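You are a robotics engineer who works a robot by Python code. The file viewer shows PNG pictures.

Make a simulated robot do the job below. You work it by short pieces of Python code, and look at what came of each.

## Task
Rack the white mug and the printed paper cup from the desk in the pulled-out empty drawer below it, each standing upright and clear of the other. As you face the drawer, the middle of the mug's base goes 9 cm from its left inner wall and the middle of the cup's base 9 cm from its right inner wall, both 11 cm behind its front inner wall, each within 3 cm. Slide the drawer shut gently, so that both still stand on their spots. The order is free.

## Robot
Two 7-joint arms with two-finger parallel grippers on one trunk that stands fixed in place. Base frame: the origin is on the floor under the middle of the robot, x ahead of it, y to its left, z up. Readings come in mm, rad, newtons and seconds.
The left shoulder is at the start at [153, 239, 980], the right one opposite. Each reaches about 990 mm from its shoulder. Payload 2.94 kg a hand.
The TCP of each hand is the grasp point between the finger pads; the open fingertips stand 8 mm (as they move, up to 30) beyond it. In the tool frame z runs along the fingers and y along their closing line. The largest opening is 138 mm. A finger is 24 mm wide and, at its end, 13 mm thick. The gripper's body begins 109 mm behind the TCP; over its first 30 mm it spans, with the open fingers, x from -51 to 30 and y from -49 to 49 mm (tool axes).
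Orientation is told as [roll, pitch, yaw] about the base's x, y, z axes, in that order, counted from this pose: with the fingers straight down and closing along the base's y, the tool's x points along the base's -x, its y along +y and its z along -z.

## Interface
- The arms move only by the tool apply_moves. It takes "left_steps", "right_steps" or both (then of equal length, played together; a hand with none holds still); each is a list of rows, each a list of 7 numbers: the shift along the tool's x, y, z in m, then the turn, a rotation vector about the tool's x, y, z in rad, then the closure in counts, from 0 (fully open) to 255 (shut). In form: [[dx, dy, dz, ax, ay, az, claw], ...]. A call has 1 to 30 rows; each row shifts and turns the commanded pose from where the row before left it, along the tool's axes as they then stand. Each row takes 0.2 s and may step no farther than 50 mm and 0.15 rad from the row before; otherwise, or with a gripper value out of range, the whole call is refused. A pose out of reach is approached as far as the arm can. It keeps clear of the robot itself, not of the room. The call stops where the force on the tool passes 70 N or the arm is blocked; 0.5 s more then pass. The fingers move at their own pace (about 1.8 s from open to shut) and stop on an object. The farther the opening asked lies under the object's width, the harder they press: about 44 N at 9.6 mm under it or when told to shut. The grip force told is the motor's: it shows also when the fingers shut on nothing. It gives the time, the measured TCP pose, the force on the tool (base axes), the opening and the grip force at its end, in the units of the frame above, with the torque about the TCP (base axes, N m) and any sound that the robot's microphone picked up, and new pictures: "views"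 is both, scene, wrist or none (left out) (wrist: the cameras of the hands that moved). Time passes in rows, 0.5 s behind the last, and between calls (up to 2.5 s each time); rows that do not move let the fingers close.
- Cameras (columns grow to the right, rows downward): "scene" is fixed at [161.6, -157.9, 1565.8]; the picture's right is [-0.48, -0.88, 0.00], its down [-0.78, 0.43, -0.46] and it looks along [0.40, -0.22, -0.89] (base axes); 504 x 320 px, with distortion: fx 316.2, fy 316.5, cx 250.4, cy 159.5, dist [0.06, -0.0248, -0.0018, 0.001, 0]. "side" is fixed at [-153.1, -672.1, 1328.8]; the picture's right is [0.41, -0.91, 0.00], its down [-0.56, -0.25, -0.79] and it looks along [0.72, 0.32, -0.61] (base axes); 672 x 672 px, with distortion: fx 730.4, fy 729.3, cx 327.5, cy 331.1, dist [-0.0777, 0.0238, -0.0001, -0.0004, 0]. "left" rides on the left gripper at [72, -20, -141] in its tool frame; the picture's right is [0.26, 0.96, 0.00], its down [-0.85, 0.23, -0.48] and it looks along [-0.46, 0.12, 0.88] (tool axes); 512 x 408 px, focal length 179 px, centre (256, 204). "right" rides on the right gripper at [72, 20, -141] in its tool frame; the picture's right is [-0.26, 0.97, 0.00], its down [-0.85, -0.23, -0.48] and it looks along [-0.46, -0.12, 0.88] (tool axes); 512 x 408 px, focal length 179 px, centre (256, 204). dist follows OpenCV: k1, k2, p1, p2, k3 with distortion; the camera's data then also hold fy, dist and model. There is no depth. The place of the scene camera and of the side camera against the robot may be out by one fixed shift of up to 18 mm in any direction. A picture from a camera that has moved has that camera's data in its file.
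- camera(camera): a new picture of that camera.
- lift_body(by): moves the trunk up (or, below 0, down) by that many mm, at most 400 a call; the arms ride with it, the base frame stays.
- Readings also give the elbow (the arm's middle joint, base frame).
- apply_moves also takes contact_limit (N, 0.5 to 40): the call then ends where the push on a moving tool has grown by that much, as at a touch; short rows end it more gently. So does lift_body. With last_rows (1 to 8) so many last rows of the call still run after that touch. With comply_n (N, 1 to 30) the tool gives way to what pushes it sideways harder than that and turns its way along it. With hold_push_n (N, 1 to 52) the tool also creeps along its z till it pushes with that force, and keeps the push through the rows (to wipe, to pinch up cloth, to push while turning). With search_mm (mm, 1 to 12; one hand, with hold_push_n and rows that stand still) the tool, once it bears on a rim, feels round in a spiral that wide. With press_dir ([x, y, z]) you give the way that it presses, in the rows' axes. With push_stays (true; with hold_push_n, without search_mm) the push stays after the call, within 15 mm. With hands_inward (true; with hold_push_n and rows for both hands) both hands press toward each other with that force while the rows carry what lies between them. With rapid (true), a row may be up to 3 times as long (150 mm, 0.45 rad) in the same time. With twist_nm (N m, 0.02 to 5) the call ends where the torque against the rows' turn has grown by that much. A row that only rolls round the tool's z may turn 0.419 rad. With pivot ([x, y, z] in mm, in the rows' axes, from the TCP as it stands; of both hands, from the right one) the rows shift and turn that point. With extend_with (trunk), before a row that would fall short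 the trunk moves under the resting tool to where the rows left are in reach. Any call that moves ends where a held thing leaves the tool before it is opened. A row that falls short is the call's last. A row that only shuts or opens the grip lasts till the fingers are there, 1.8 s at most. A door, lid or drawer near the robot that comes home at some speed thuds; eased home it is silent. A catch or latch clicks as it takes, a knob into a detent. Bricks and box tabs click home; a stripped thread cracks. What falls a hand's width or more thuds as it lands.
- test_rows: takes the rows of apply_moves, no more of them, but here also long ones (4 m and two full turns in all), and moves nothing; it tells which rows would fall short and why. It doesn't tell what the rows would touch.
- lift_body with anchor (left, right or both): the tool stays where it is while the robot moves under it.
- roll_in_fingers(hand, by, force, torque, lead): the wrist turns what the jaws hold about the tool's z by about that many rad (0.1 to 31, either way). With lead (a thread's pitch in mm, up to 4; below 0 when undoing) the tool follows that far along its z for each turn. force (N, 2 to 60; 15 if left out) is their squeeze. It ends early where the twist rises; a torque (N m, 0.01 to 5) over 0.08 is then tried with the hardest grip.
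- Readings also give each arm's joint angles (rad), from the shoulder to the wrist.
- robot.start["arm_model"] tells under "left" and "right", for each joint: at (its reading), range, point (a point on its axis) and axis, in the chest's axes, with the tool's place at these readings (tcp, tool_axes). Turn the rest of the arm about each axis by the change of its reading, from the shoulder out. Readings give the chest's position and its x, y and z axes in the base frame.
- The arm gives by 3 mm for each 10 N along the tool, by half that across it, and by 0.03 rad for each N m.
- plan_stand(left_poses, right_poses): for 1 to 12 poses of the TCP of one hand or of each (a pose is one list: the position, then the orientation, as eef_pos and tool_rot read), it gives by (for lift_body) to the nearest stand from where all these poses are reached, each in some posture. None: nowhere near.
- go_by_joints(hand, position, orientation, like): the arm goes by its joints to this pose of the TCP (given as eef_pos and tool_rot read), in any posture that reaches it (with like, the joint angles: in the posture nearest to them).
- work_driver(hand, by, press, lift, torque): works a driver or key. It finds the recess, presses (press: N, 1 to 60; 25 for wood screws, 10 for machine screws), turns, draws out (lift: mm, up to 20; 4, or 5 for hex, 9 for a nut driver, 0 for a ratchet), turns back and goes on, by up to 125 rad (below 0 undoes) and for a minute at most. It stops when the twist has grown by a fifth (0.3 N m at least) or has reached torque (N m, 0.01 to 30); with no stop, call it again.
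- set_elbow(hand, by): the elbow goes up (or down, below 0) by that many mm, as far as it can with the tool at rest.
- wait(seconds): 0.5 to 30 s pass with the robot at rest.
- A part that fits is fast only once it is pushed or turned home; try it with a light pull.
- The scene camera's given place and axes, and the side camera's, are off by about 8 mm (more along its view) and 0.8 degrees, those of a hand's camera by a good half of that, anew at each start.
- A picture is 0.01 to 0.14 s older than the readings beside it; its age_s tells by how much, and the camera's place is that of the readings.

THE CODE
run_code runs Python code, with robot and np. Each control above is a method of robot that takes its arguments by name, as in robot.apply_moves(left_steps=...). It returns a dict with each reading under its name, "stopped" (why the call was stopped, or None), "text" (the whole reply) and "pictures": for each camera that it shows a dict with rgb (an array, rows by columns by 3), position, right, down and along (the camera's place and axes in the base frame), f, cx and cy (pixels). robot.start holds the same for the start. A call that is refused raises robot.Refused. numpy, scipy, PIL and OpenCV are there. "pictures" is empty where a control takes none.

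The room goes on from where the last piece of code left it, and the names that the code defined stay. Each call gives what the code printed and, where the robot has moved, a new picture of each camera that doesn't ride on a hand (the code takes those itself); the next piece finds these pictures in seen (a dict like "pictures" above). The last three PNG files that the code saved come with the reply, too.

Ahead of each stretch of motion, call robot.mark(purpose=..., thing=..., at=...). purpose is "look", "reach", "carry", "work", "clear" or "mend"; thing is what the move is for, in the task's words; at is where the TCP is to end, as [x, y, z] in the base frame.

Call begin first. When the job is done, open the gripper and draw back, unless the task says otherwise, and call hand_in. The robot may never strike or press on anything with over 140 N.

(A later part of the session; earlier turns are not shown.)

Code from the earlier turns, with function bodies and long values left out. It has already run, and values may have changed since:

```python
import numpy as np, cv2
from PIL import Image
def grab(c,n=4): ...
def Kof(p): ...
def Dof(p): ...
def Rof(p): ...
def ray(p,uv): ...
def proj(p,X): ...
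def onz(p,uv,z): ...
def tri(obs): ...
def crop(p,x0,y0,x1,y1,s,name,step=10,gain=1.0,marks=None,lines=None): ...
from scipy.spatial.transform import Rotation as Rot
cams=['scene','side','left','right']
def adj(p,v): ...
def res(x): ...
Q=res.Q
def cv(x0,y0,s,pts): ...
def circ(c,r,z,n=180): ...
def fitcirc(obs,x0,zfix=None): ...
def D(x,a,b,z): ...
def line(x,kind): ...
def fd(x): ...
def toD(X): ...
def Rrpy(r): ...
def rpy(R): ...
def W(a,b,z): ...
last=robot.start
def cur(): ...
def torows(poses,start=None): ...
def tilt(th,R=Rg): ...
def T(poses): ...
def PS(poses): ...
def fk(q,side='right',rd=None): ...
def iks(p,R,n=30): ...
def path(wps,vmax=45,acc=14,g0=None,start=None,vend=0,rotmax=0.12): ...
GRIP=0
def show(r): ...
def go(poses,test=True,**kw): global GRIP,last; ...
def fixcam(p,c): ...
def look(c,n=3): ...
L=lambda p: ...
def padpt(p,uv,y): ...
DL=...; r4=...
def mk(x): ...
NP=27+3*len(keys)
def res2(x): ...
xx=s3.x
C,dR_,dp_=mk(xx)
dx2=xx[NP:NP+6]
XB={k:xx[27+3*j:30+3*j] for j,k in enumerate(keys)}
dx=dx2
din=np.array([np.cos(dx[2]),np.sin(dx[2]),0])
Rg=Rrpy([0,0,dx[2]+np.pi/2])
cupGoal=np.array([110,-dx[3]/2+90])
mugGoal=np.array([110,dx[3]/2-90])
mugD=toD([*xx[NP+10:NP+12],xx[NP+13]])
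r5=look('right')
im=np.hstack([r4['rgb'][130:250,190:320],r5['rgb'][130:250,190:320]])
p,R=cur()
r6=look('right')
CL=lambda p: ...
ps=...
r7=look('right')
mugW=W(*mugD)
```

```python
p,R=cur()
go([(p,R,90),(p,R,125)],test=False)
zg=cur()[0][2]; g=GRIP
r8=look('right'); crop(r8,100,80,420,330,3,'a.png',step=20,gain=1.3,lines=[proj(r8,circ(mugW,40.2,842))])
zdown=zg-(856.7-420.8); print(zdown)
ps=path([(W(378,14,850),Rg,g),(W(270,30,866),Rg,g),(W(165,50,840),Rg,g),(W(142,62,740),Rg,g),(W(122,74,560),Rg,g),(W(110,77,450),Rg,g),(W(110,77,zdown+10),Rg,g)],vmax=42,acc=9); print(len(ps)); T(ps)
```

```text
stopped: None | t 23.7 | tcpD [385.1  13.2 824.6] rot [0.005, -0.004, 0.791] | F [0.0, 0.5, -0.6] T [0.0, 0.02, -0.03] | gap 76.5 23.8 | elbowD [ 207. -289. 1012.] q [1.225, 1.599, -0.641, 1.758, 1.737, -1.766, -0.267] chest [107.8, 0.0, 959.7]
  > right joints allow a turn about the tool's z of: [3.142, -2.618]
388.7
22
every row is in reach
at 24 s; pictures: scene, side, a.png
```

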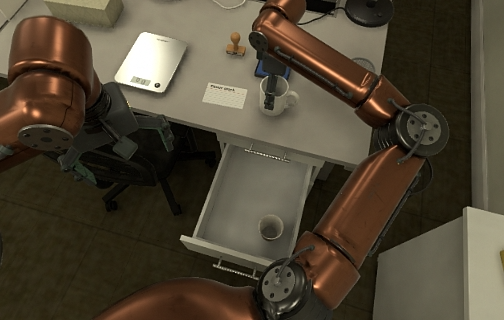

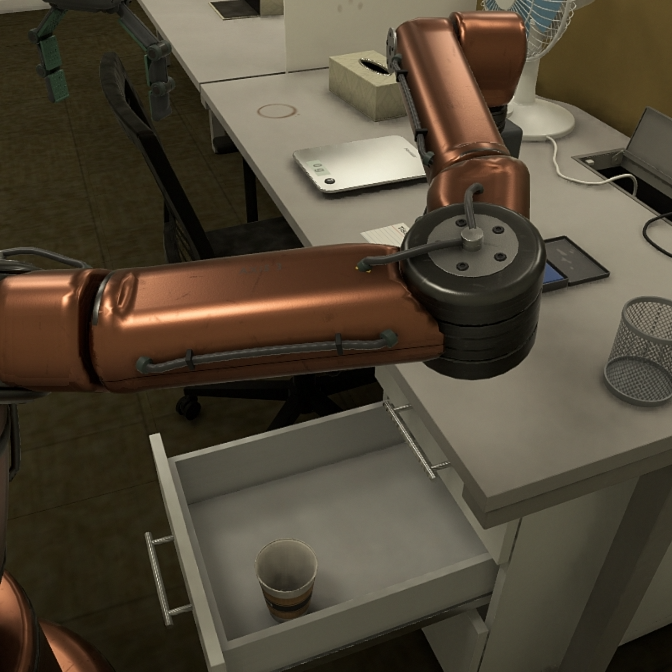

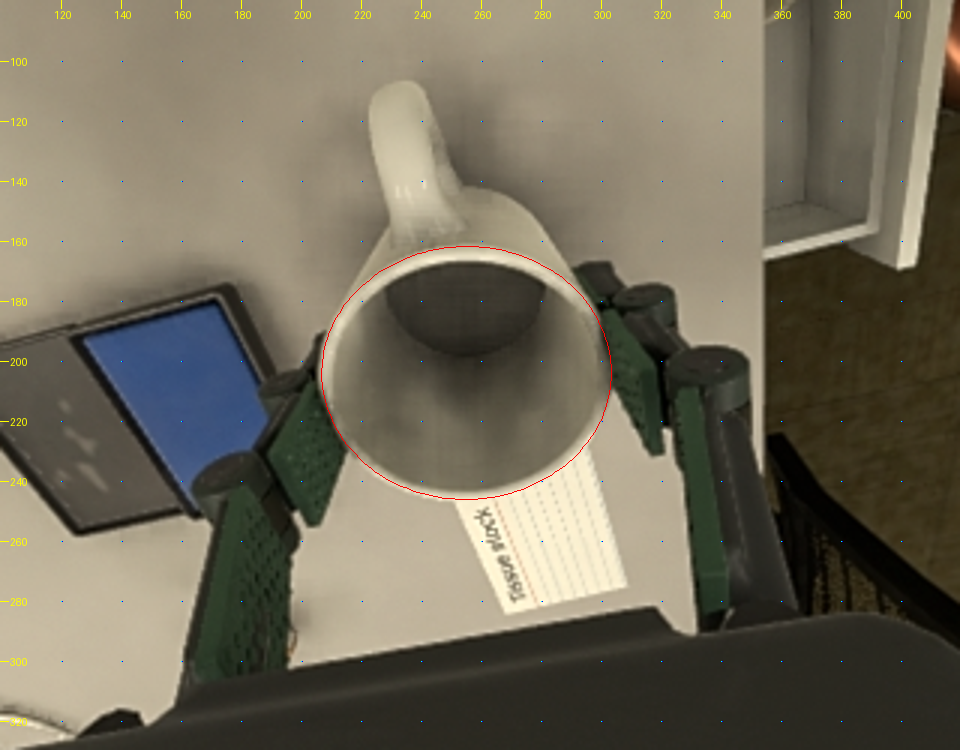

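```python
robot.mark(purpose='carry',thing='white mug',at=W(110,77,zdown).tolist())
ps=path([(W(378,14,850),Rg,g),(W(270,27,866),Rg,g),(W(168,40,840),Rg,g),(W(150,44,740),Rg,g),(W(140,52,650),Rg,g),(W(114,75,490),Rg,g)],vmax=42,acc=9)
go(ps)
r9=look('right'); crop(r9,0,0,512,408,2,'a.png',step=40,gain=1.3,lines=DL(r9)+CL(r9))
```

```text
stopped: None | t 28.0 | tcpD [115.4  75.  489.6] rot [-0.002, -0.001, 0.782] | F [-0.4, -1.0, -2.7] T [-0.03, -0.01, 0.02] | gap 76.5 24.1 | elbowD [ 164. -276.  780.] q [0.627, 1.11, -0.841, 2.302, 0.909, -1.527, 0.41] chest [107.7, 0.0, 960.2]
  > right joints allow a turn about the tool's z of: [2.967, -3.665]
at 28 s; pictures: scene, side, a.png
```

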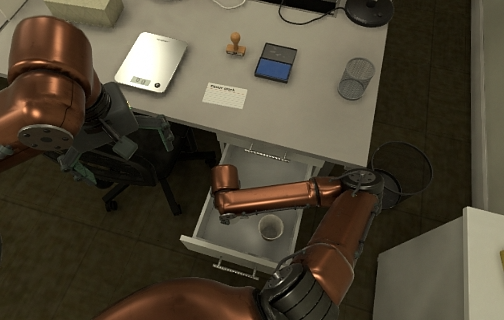

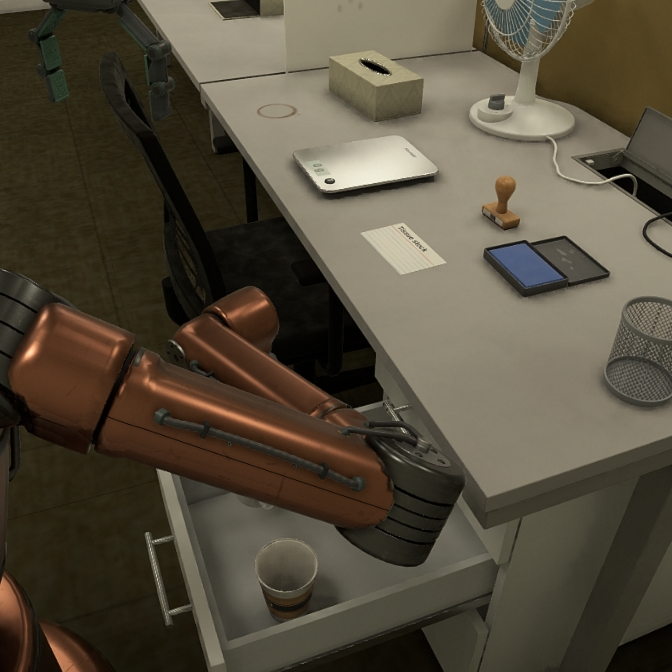

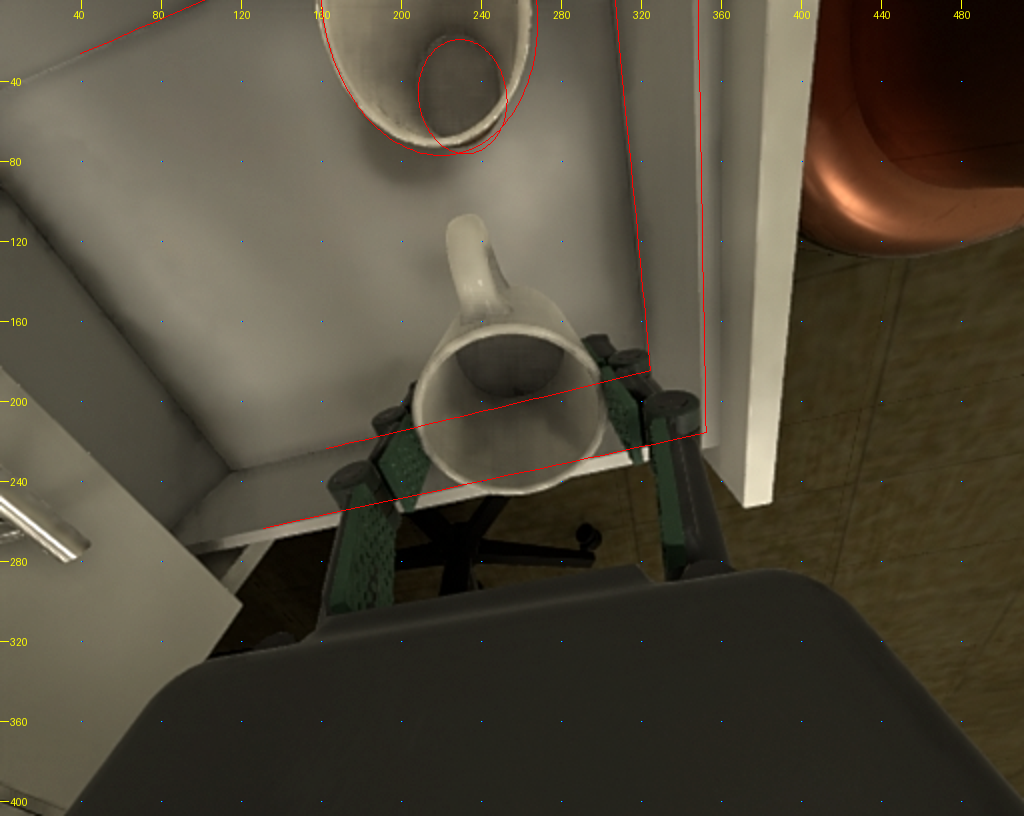

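```python
r=go(path([(W(110.5,77,zdown+8),Rg,g)],vmax=25,acc=8))
if r and r['stopped'] is None:
    go(path([(W(110.5,77,zdown-3),Rg,g)],vmax=2.5,acc=2),contact_limit=4)
r10=look('right'); crop(r10,0,0,512,408,2,'a.png',step=40,gain=1.3,lines=DL(r10)+[proj(r10,circ(W(*mugGoal,0),40.2,406))])
```

```text
stopped: None | t 29.7 | tcpD [110.7  76.1 395.3] rot [-0.002, -0.001, 0.782] | F [-0.4, 0.4, -3.3] T [0.01, -0.04, -0.01] | gap 76.5 24.0 | elbowD [ 140. -271.  737.] q [0.571, 0.991, -0.946, 2.098, 0.745, -1.396, 0.344] chest [107.7, 0.0, 960.2]
  > right joints allow a turn about the tool's z of: [3.84, -4.189]
stopped: None | t 31.0 | tcpD [109.7  76.5 387.8] rot [-0.002, 0.0, 0.792] | F [0.0, -1.0, 0.1] T [0.04, 0.01, 0.03] | gap 76.5 23.8 | elbowD [ 138. -268.  730.] q [0.567, 0.977, -0.958, 2.077, 0.733, -1.382, 0.332] chest [106.3, -0.7, 961.5]
  > right joints allow a turn about the tool's z of: [3.84, -4.189]
at 31 s; pictures: scene, side, a.png
```

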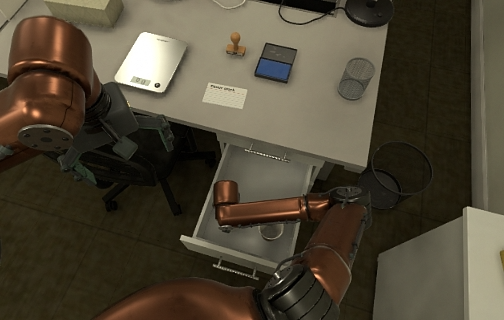

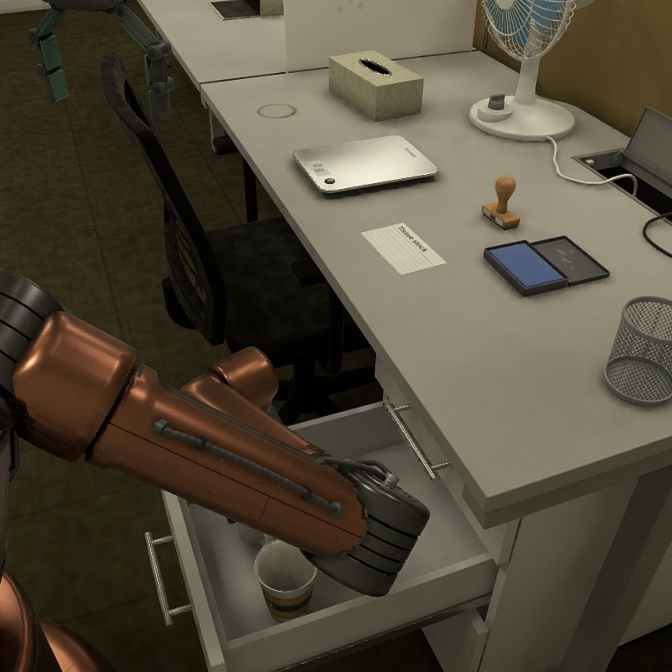

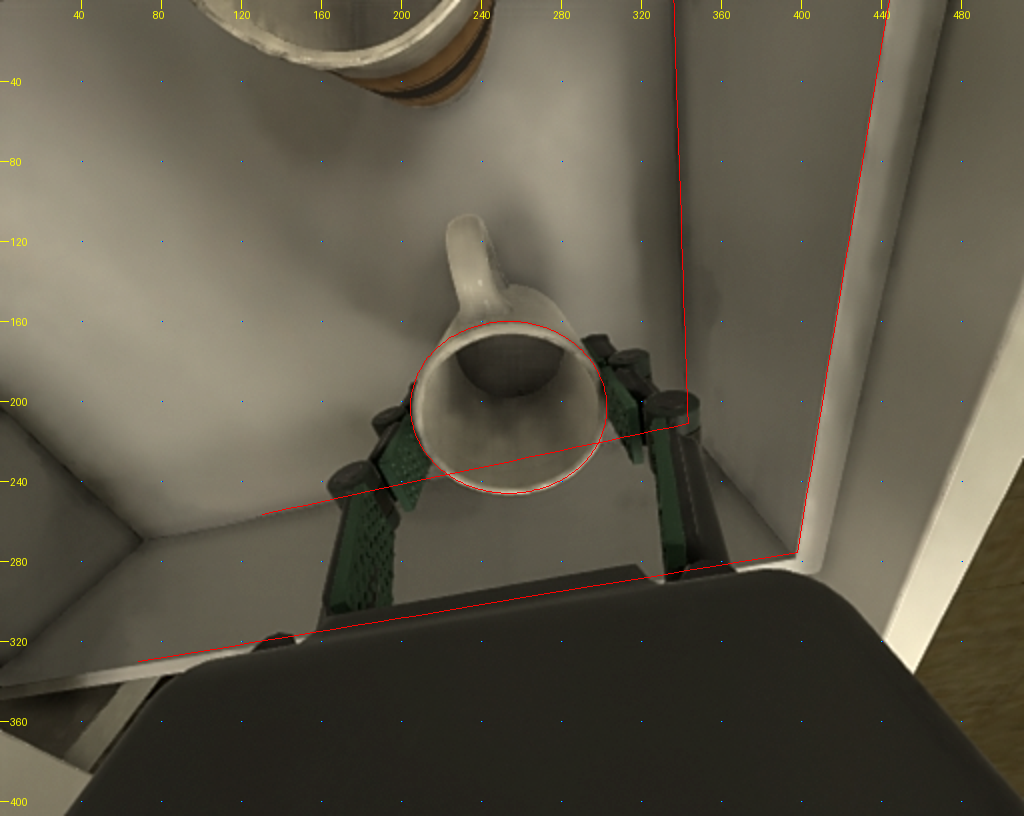

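```python
p,R=cur()
robot.mark(purpose='clear',thing='white mug',at=W(110,77,452).tolist())
go([(p,R,95),(p,R,65)]+path([(W(110,77,452),Rg,65)],g0=65,vmax=25,acc=12))
r11=look('right'); crop(r11,0,0,512,408,2,'a.png',step=40,gain=1.3,lines=DL(r11)+[proj(r11,circ(W(*mugGoal,0),40.2,406))])
for k in ['hjL','hjR','ujL','ujR','fpLo','fpRo','fpLi','desk']: print(k,toD(XB[k]).round(1))
bar=np.array([-68.2,370.5])
def hp(th,bb,back,da=0):
    t=np.radians(th); return W(bar[0]+da-back*np.sin(t),bb,bar[1]+back*np.cos(t))
def route(th,bb,b1=85):
    return [(W(85,80,488),tilt(th*.1),150),(W(20,b1,497),tilt(th*.35),203),(W(-55,b1,492),tilt(th*.65),203),(W(-98,(b1+bb)/2,452),tilt(th*.93),203),(hp(th,bb,52),tilt(th),203)]
for th in (30,33,35):
  for bb in (0,20):
    ps=path(route(th,bb),vmax=32,acc=10); print(th,bb,len(ps),end=' ')
    T(ps+[(hp(th,bb,15),tilt(th),203),(hp(th,bb,15,200),tilt(th),203),(hp(th,bb,15,405),tilt(th),203)])
```

```text
stopped: None | t 33.7 | tcpD [110.8  77.5 449.8] rot [0.007, 0.001, 0.782] | F [0.1, -0.8, -0.3] T [0.04, 0.01, 0.04] | gap 102.8 0.0 | elbowD [ 154. -274.  760.] q [0.597, 1.054, -0.883, 2.222, 0.84, -1.48, 0.379] chest [106.4, -0.7, 961.4]
  > right joints allow a turn about the tool's z of: [3.316, -3.665]
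hjL [-68.1  64.3 370.8]
hjR [-68.1 -64.2 370.2]
ujL [333.4  65.9 515.9]
ujR [332.3 -62.8 516.7]
fpLo [-29.6 209.  456.7]
fpRo [ -30.7 -209.2  454.3]
fpLi [-11.9 209.8 454.9]
desk [ 260.8 -291.3  747.3]
30 0 14 every row is in reach
30 20 13 every row is in reach
33 0 14 every row is in reach
33 20 13 every row is in reach
35 0 14 every row is in reach
35 20 13 every row is in reach
at 34 s; pictures: scene, side, a.png
```

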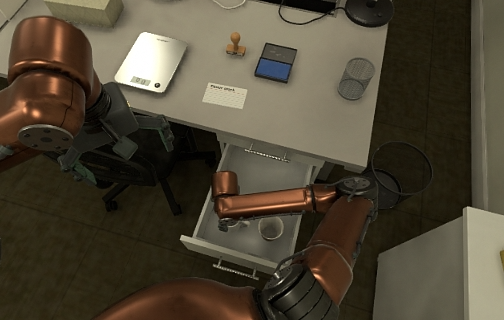

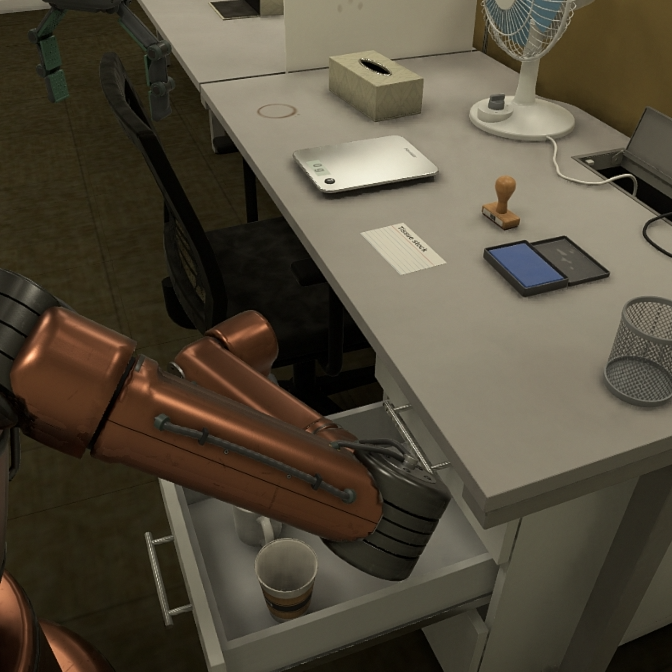

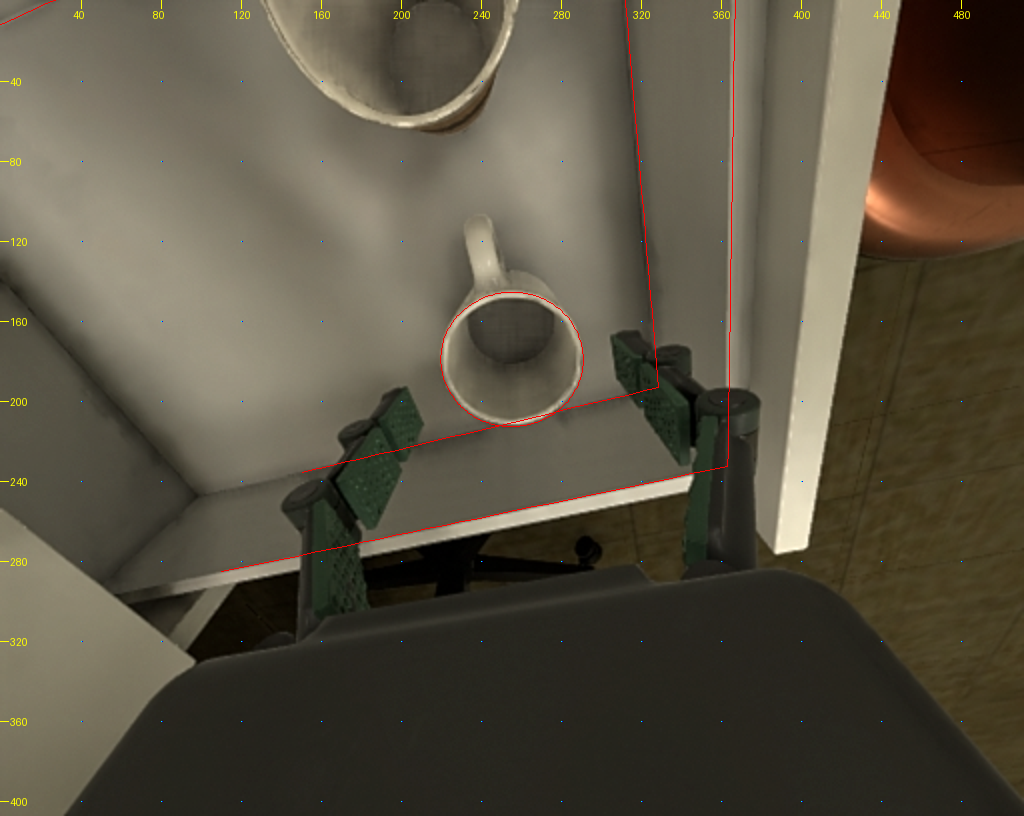

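```python
def clearance(ps):
    m=1e9; gap=103
    for i,(p,R,g_) in enumerate(ps):
        gap=max(138*(1-g_/255),gap-15)
        for sg in (-1,1):
            for zt,yt in ((30,gap/2),(30,gap/2+13),(-10,gap/2+24),(-50,gap/2+32)):
                q=toD(p+R@np.array([0,sg*yt,zt])); d=np.hypot(max(-30.5-q[0],0,q[0]+12),max(q[2]-456,0)); m=min(m,d)
    return m
def route(th,bb,b1,z1):
    return [(W(88,82,z1-14),tilt(th*.05),170),(W(20,b1,z1),tilt(th*.25),203),(W(-55,b1,z1-3),tilt(th*.55),203),(W(-100,(b1+bb)/2+8,455),tilt(th*.9),203),(hp(th,bb,52),tilt(th),203)]
for b1,z1 in ((90,503),(100,506),(115,508)):
    ps=path(route(34,10,b1,z1),vmax=32,acc=10); print(b1,z1,len(ps),round(clearance(ps),1),end=' ')
    T(ps+[(hp(34,10,15),tilt(34),203),(hp(34,10,15,200),tilt(34),203),(hp(34,10,15,405),tilt(34),203)])
```

```text
90 503 14 12.2 right hand would fall short: row 10 (row 10: the arm would meet the robot's body; short by 10.0 mm and 0.017 rad; another posture of the arm reaches the last pose; with extend_with the robot looks for a place from which the rows are in reach)
100 506 14 15.1 right hand would fall short: row 10 (row 10: the arm would meet the robot's body; short by 4.0 mm and 0.0 rad; another posture of the arm reaches the last pose; with extend_with the robot looks for a place from which the rows are in reach)
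115 508 15 17.8 every row is in reach
at 34 s; pictures: scene, side
```

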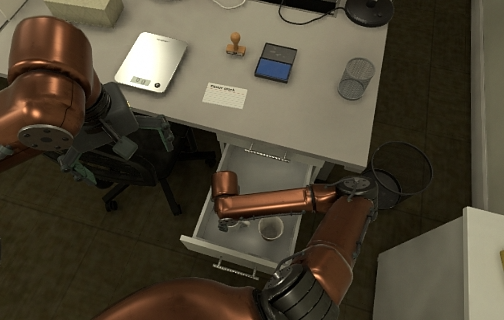

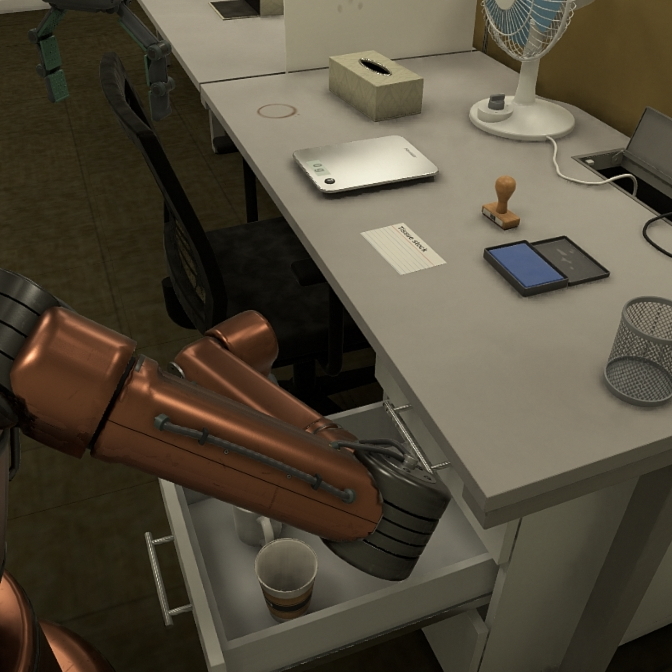

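```python
TH,BB=32,10
ps=path(route(TH,BB,115,508),vmax=32,acc=10); print(clearance(ps))
robot.mark(purpose='reach',thing='drawer handle',at=hp(TH,BB,15).tolist())
go(ps)
r12=look('right')
HL=lambda p,da=0:[proj(p,np.linspace(W(bar[0]+da,-85,bar[1]),W(bar[0]+da,85,bar[1]),20))]
crop(r12,0,0,512,408,2,'a.png',step=40,gain=1.4,lines=HL(r12))
```

```text
18.022814623071042
stopped: None | t 37.0 | tcpD [-95.7   8.7 415.4] rot [-0.562, -0.002, 0.79] | F [0.0, 0.0, -0.1] T [0.01, -0.01, 0.03] | gap 28.4 0.2 | elbowD [111. -14. 715.] q [1.148, 0.459, -2.255, 2.327, 0.407, -1.991, 1.737] chest [106.4, -0.5, 961.5]
  > right joints allow a turn about the tool's z of: [1.222, -5.236]
at 37 s; pictures: scene, side, a.png
```

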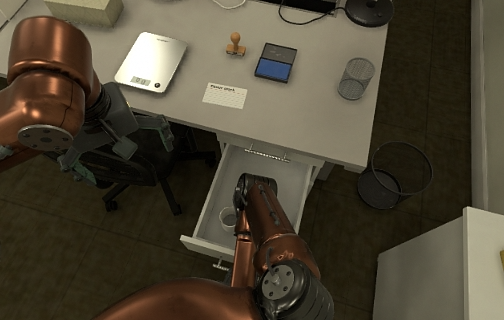

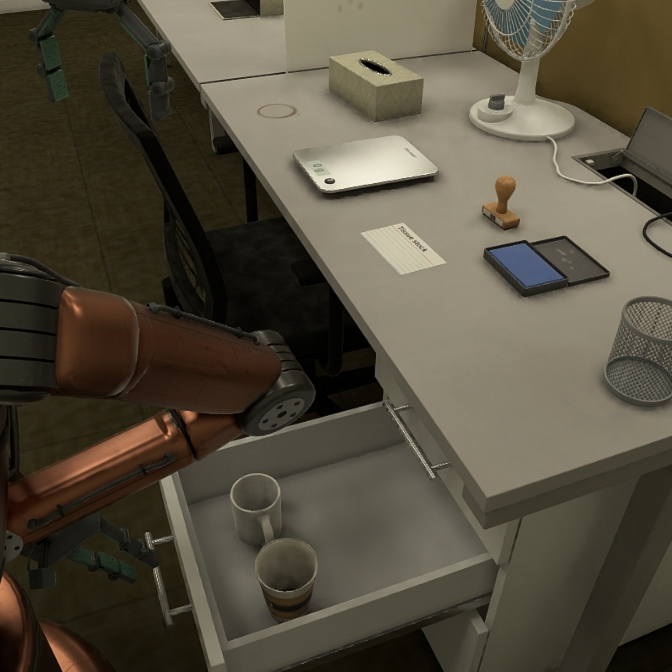

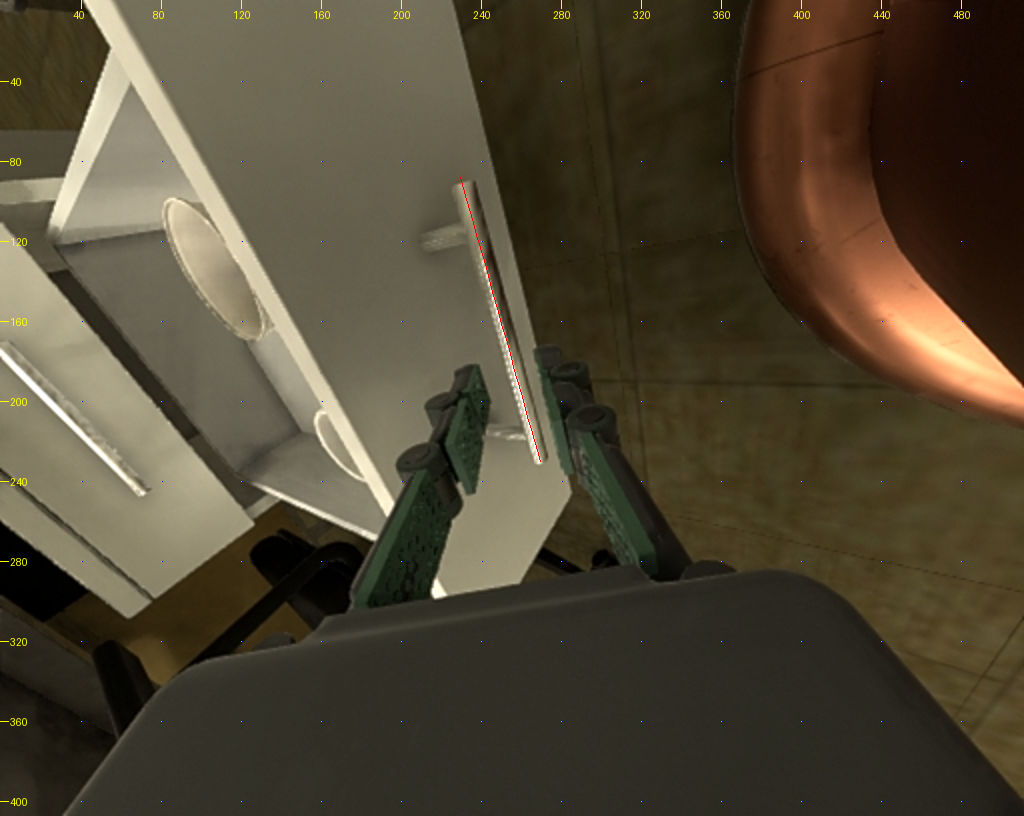

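```python
Rh=tilt(TH); ph_=hp(TH,BB,13)+1.2*Rh[:,1]
sA=look('side')
go(path([(ph_,Rh,203)],vmax=14,acc=7)+[(ph_,Rh,243)])
r13=look('right'); crop(r13,0,0,512,408,2,'a.png',step=40,gain=1.4,lines=HL(r13))
s13=look('side'); crop(s13,60,430,360,672,4,'b.png',step=20,gain=1.7,lines=CL(s13)+[proj(s13,circ(W(*mugGoal,0),40.2,406))])
def simik(q,poses):
    out=[]
    for p,R in poses:
        for it in range(3):
            f=lambda q:(lambda a:np.r_[a[0]-p,300*Rot.from_matrix(a[1]@R.T).as_rotvec()])(fk(q))
            e=f(q); J=np.array([(f(q+1e-5*np.eye(7)[i])-e)/1e-5 for i in range(7)]).T
            q=q-np.linalg.pinv(J)@e
        out.append(q)
    return out
def deskclear(q):
    pts=np.array([toD(x) for x in fk(q)[2]]); S=np.vstack([np.linspace(pts[i],pts[i+1],20) for i in (2,3,4)])
    d=np.sqrt(np.maximum(260-S[:,0],0)**2+np.maximum(-291-S[:,1],0)**2+np.maximum(np.maximum(S[:,2]-747,720-S[:,2]),0)**2)
    return d.min().round(0),pts[3].round(0),pts[5].round(0)
qs=simik(np.array(last['right_joint angles']),[(ph_+din*d,Rh) for d in range(0,401,20)])
for d,q in list(zip(range(0,401,20),qs))[::2]: print(d,q.round(2),deskclear(q))
```

```text
stopped: None | t 39.2 | tcpD [-76.4   9.6 382.9] rot [-0.559, 0.006, 0.781] | F [2.8, -2.8, 3.6] T [-0.09, -0.04, -0.01] | gap 11.8 19.3 | elbowD [123. -16. 721.] q [1.157, 0.487, -2.283, 2.236, 0.377, -1.873, 1.709] chest [106.5, -0.6, 961.2]
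  > right joints allow a turn about the tool's z of: [0.524, -4.712]
0 [ 1.16  0.49 -2.29  2.23  0.37 -1.87  1.71] (np.float64(140.0), array([120., -20., 722.]), array([-212.,   10.,  599.]))
40 [ 1.21  0.58 -2.32  2.24  0.33 -1.78  1.67] (np.float64(113.0), array([147., -30., 749.]), array([-172.,   10.,  599.]))
80 [ 1.26  0.66 -2.34  2.23  0.3  -1.69  1.63] (np.float64(95.0), array([170., -42., 777.]), array([-132.,   10.,  599.]))
120 [ 1.31  0.75 -2.37  2.22  0.27 -1.59  1.59] (np.float64(91.0), array([189., -56., 804.]), array([-92.,  10., 599.]))
160 [ 1.35  0.83 -2.39  2.19  0.25 -1.48  1.55] (np.float64(95.0), array([204., -70., 830.]), array([-52.,  10., 599.]))
200 [ 1.39  0.9  -2.41  2.15  0.23 -1.38  1.5 ] (np.float64(94.0), array([215., -85., 854.]), array([-12.,  10., 599.]))
240 [ 1.43  0.96 -2.42  2.1   0.22 -1.27  1.46] (np.float64(88.0), array([223., -98., 874.]), array([ 28.,  10., 599.]))
280 [ 1.46  1.01 -2.43  2.04  0.22 -1.17  1.41] (np.float64(78.0), array([ 228., -109.,  892.]), array([ 68.,  10., 599.]))
320 [ 1.48  1.05 -2.44  1.97  0.23 -1.07  1.37] (np.float64(69.0), array([ 231., -119.,  905.]), array([108.,  10., 599.]))
360 [ 1.5   1.08 -2.45  1.89  0.24 -0.96  1.32] (np.float64(56.0), array([ 233., -126.,  915.]), array([148.,  10., 599.]))
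400 [ 1.51  1.1  -2.45  1.8   0.26 -0.86  1.28] (np.float64(38.0), array([ 234., -130.,  921.]), array([188.,  10., 599.]))
at 39 s; pictures: scene, side, a.png, b.png
```

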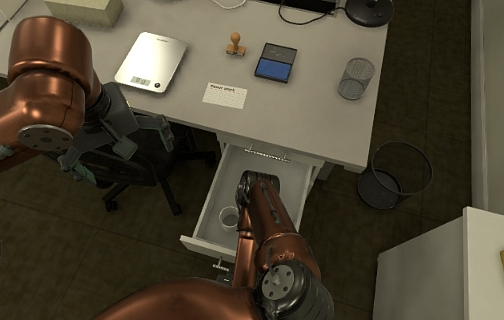

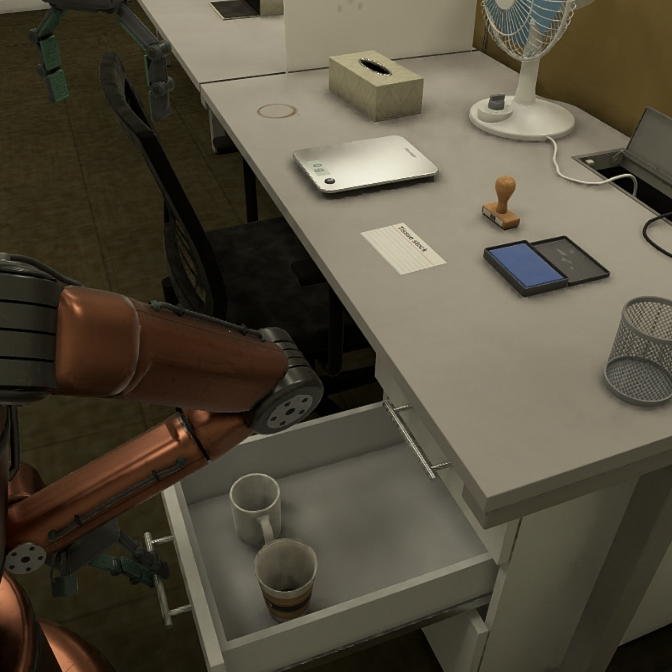

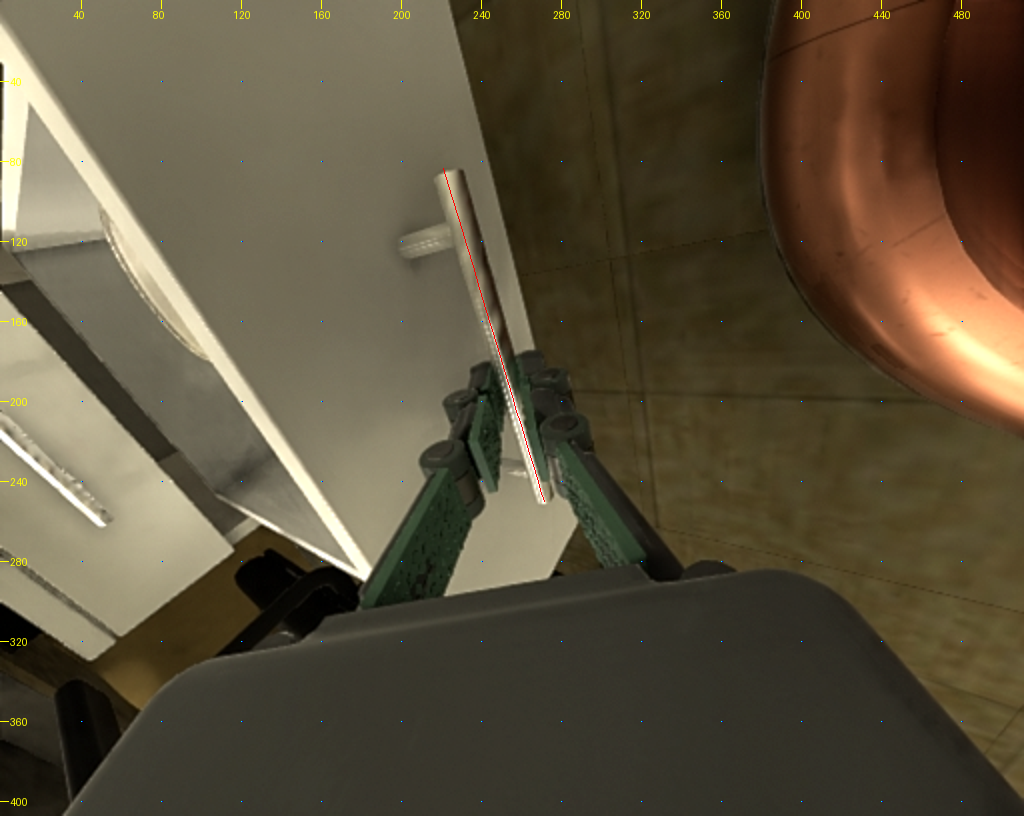

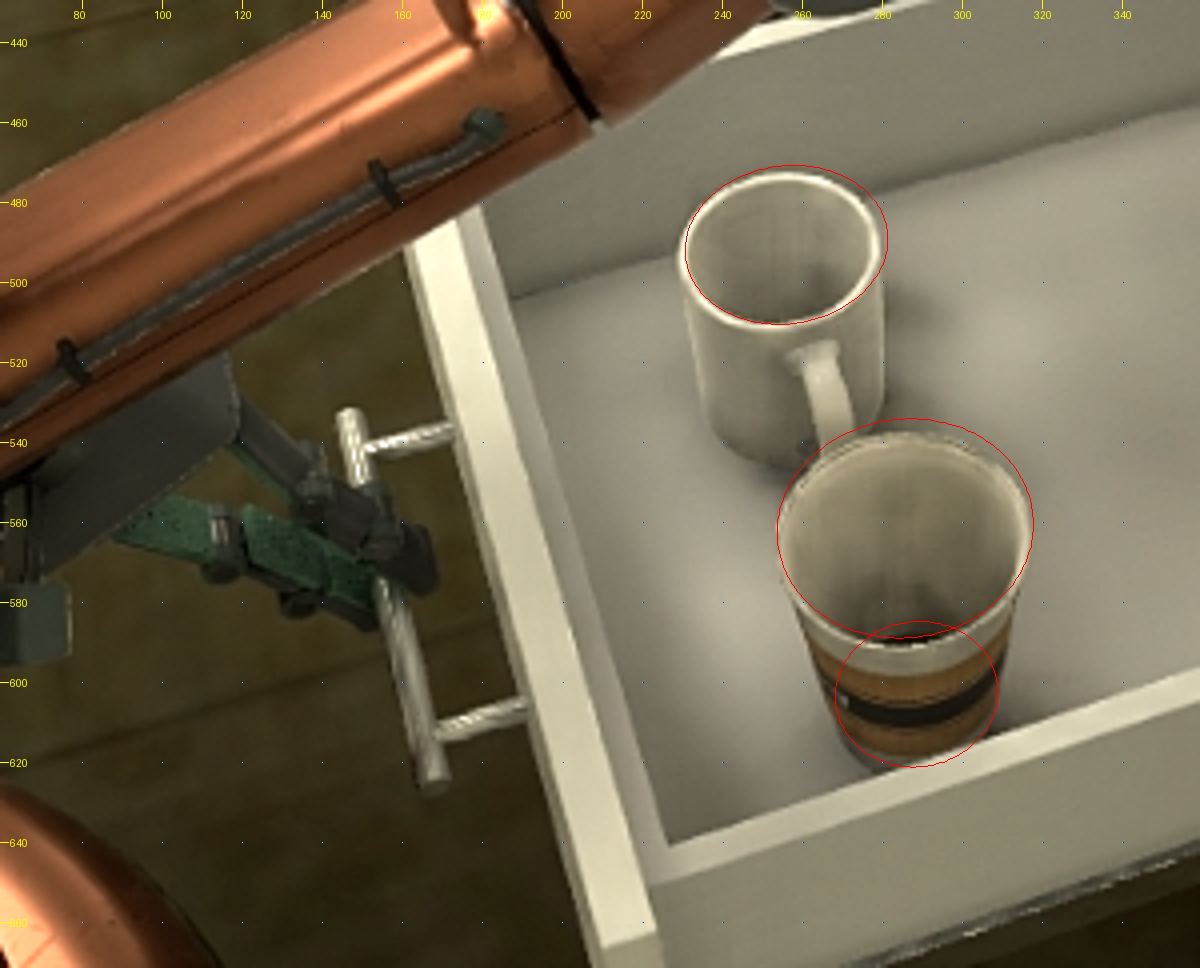

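```python
p,R=cur(); B0=p+R@np.array([0,0,13.]); B0[2]+=0.3; print(toD(B0))
def pushpose(d,th):
    R=tilt(th); return B0+din*d-R@np.array([0,0,13.]),R
for th1 in (45,52,58):
    thf=lambda d:TH+(th1-TH)*np.clip((d-30)/270,0,1)
    ds=list(range(0,401,20)); qs=simik(np.array(last['right_joint angles']),[pushpose(d,thf(d)) for d in ds])
    print(th1,[deskclear(q)[0] for q in qs[::2]],qs[-1].round(2),deskclear(qs[-1]),min(q[5] for q in qs))
    T([(*pushpose(d,thf(d)),243) for d in ds[1:]])
```

```text
[-69.51809451   9.54903721 372.17898203]
45 [np.float64(140.0), np.float64(114.0), np.float64(99.0), np.float64(92.0), np.float64(92.0), np.float64(93.0), np.float64(90.0), np.float64(84.0), np.float64(75.0), np.float64(62.0), np.float64(50.0)] [ 1.46  0.99 -2.48  1.79  0.18 -1.16  1.43] (np.float64(50.0), array([ 226., -103.,  888.]), array([140.,   9., 563.])) -1.870877832311434
every row is in reach
52 [np.float64(140.0), np.float64(115.0), np.float64(102.0), np.float64(94.0), np.float64(91.0), np.float64(92.0), np.float64(91.0), np.float64(87.0), np.float64(80.0), np.float64(69.0), np.float64(55.0)] [ 1.42  0.91 -2.5   1.76  0.18 -1.3   1.49] (np.float64(55.0), array([218., -86., 864.]), array([118.,   9., 538.])) -1.870877832311434
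every row is in reach
58 [np.float64(140.0), np.float64(116.0), np.float64(104.0), np.float64(97.0), np.float64(93.0), np.float64(92.0), np.float64(91.0), np.float64(89.0), np.float64(84.0), np.float64(75.0), np.float64(63.0)] [ 1.39  0.84 -2.52  1.72  0.2  -1.42  1.54] (np.float64(63.0), array([209., -72., 843.]), array([102.,   9., 515.])) -1.870877832311434
every row is in reach
at 39 s; pictures: scene, side
```

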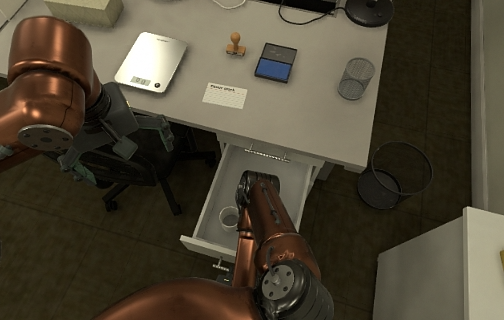

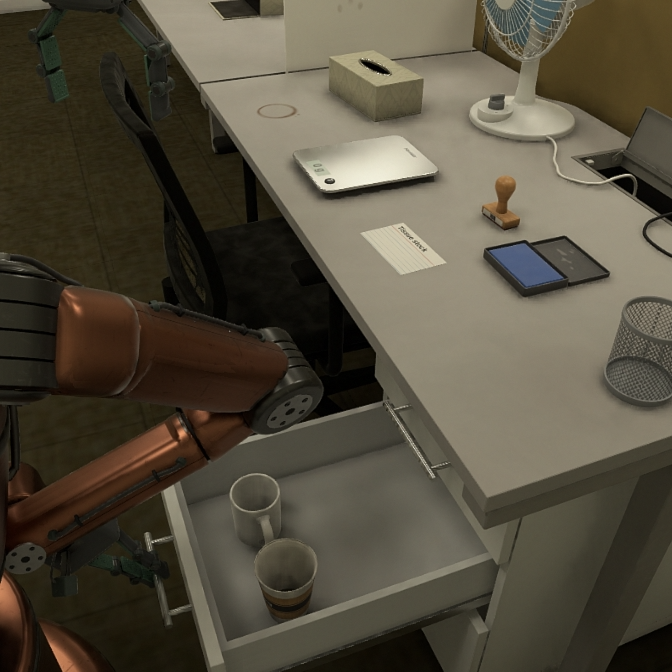

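```python
def swing(q,pose,n=60):
    out=[q]; prev=None
    for i in range(n):
        f=lambda q:(lambda a:np.r_[a[0]-pose[0],300*Rot.from_matrix(a[1]@pose[1].T).as_rotvec()])(fk(q))
        e=f(q); J=np.array([(f(q+1e-5*np.eye(7)[i])-e)/1e-5 for i in range(7)]).T
        nv=np.linalg.svd(J)[2][-1]
        if prev is None:
            if fk(q+0.01*nv)[2][3][2]>fk(q)[2][3][2]: nv=-nv
        elif nv@prev<0: nv=-nv
        prev=nv; q=simik(q+0.06*nv,[pose])[0]; out.append(q)
    return out
q0=np.array(last['right_joint angles'])
for d0 in (0,200):
    qa=simik(q0,[pushpose(d,TH) for d in range(0,d0+1,20)])[-1]
    for q in swing(qa,pushpose(d0,TH),48)[::6]:
        ds=list(range(d0,401,40)); qs=simik(q,[pushpose(d,TH+8*d/400) for d in ds])
        print(d0,q.round(2),deskclear(q)[1],'-> min clear',min(deskclear(x)[0] for x in qs),deskclear(qs[-1])[1])
```

```text
0 [ 1.16  0.49 -2.29  2.24  0.37 -1.87  1.71] [120. -20. 722.] -> min clear 47.0 [ 230. -116.  902.]
0 [ 0.98  0.57 -2.14  2.21  0.22 -1.94  1.51] [117. -84. 693.] -> min clear 47.0 [ 226. -168.  878.]
0 [ 0.81  0.62 -1.97  2.19  0.07 -1.98  1.3 ] [  99. -144.  669.] -> min clear 53.0 [ 214. -210.  851.]
0 [ 0.63  0.64 -1.8   2.16 -0.09 -1.98  1.09] [  69. -197.  649.] -> min clear 68.0 [ 196. -245.  822.]
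0 [ 0.45  0.63 -1.62  2.13 -0.24 -1.95  0.89] [  29. -244.  634.] -> min clear 88.0 [ 172. -274.  790.]
0 [ 0.27  0.59 -1.44  2.1  -0.39 -1.9   0.69] [ -20. -283.  623.] -> min clear 116.0 [ 140. -297.  754.]
0 [ 0.1   0.51 -1.27  2.07 -0.53 -1.81  0.5 ] [ -79. -314.  618.] -> min clear 157.0 [  99. -311.  715.]
0 [-0.06  0.41 -1.1   2.04 -0.67 -1.7   0.32] [-146. -333.  619.] -> min clear 175.0 [  51. -313.  675.]
0 [-0.21  0.28 -0.94  2.01 -0.79 -1.56  0.15] [-218. -338.  628.] -> min clear 175.0 [  -0. -300.  638.]
200 [ 1.39  0.9  -2.41  2.16  0.23 -1.38  1.5 ] [216. -85. 855.] -> min clear 47.0 [ 230. -117.  902.]
200 [ 1.22  0.99 -2.19  2.16  0.18 -1.44  1.32] [ 212. -143.  829.] -> min clear 47.0 [ 226. -166.  879.]
200 [ 1.02  1.04 -1.95  2.15  0.13 -1.49  1.15] [ 198. -193.  802.] -> min clear 52.0 [ 215. -207.  853.]
200 [ 0.82  1.05 -1.71  2.14  0.07 -1.53  0.99] [ 175. -236.  774.] -> min clear 65.0 [ 199. -240.  826.]
200 [ 0.62  1.03 -1.47  2.13  0.01 -1.55  0.82] [ 143. -273.  745.] -> min clear 84.0 [ 177. -269.  796.]
200 [ 0.44  0.96 -1.24  2.11 -0.06 -1.56  0.65] [ 103. -304.  714.] -> min clear 109.0 [ 148. -292.  763.]
200 [ 0.27  0.85 -1.02  2.08 -0.14 -1.56  0.46] [  52. -327.  683.] -> min clear 145.0 [ 111. -308.  726.]
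200 [ 0.13  0.71 -0.83  2.06 -0.24 -1.54  0.25] [  -9. -338.  654.] -> min clear 175.0 [  67. -314.  688.]
200 [ 0.02  0.53 -0.65  2.03 -0.34 -1.49  0.04] [ -77. -335.  629.] -> min clear 175.0 [  18. -306.  650.]
at 39 s; pictures: none, as the robot has not moved
```

```python
thf=lambda d:TH+6*min(d,380)/380
robot.mark(purpose='work',thing='drawer',at=pushpose(402,38)[0].tolist())
go(path([(*pushpose(200,thf(200)),GRIP)],vmax=16,acc=3))
s14=look('side'); crop(s14,200,380,560,672,3,'a.png',step=20,gain=1.7,lines=[proj(s14,circ(W(310,cupGoal[1],0),45.7,422)),proj(s14,circ(W(310,mugGoal[1],0),40.2,406))])
r14=look('right'); crop(r14,0,0,512,408,2,'b.png',step=40,gain=1.4,lines=HL(r14,200))
```

```text
stopped: None | t 43.2 | tcpD [119.8  10.7 380.9] rot [-0.607, 0.005, 0.785] | F [-5.2, -0.3, 2.2] T [0.07, 0.1, -0.21] | gap 11.8 19.1 | elbowD [ 208. -139.  811.] q [1.173, 0.963, -2.161, 2.145, 0.164, -1.527, 1.321] chest [106.3, -0.6, 961.4]
  > right joints allow a turn about the tool's z of: [3.491, -4.538]
at 43 s; pictures: scene, side, a.png, b.png
```

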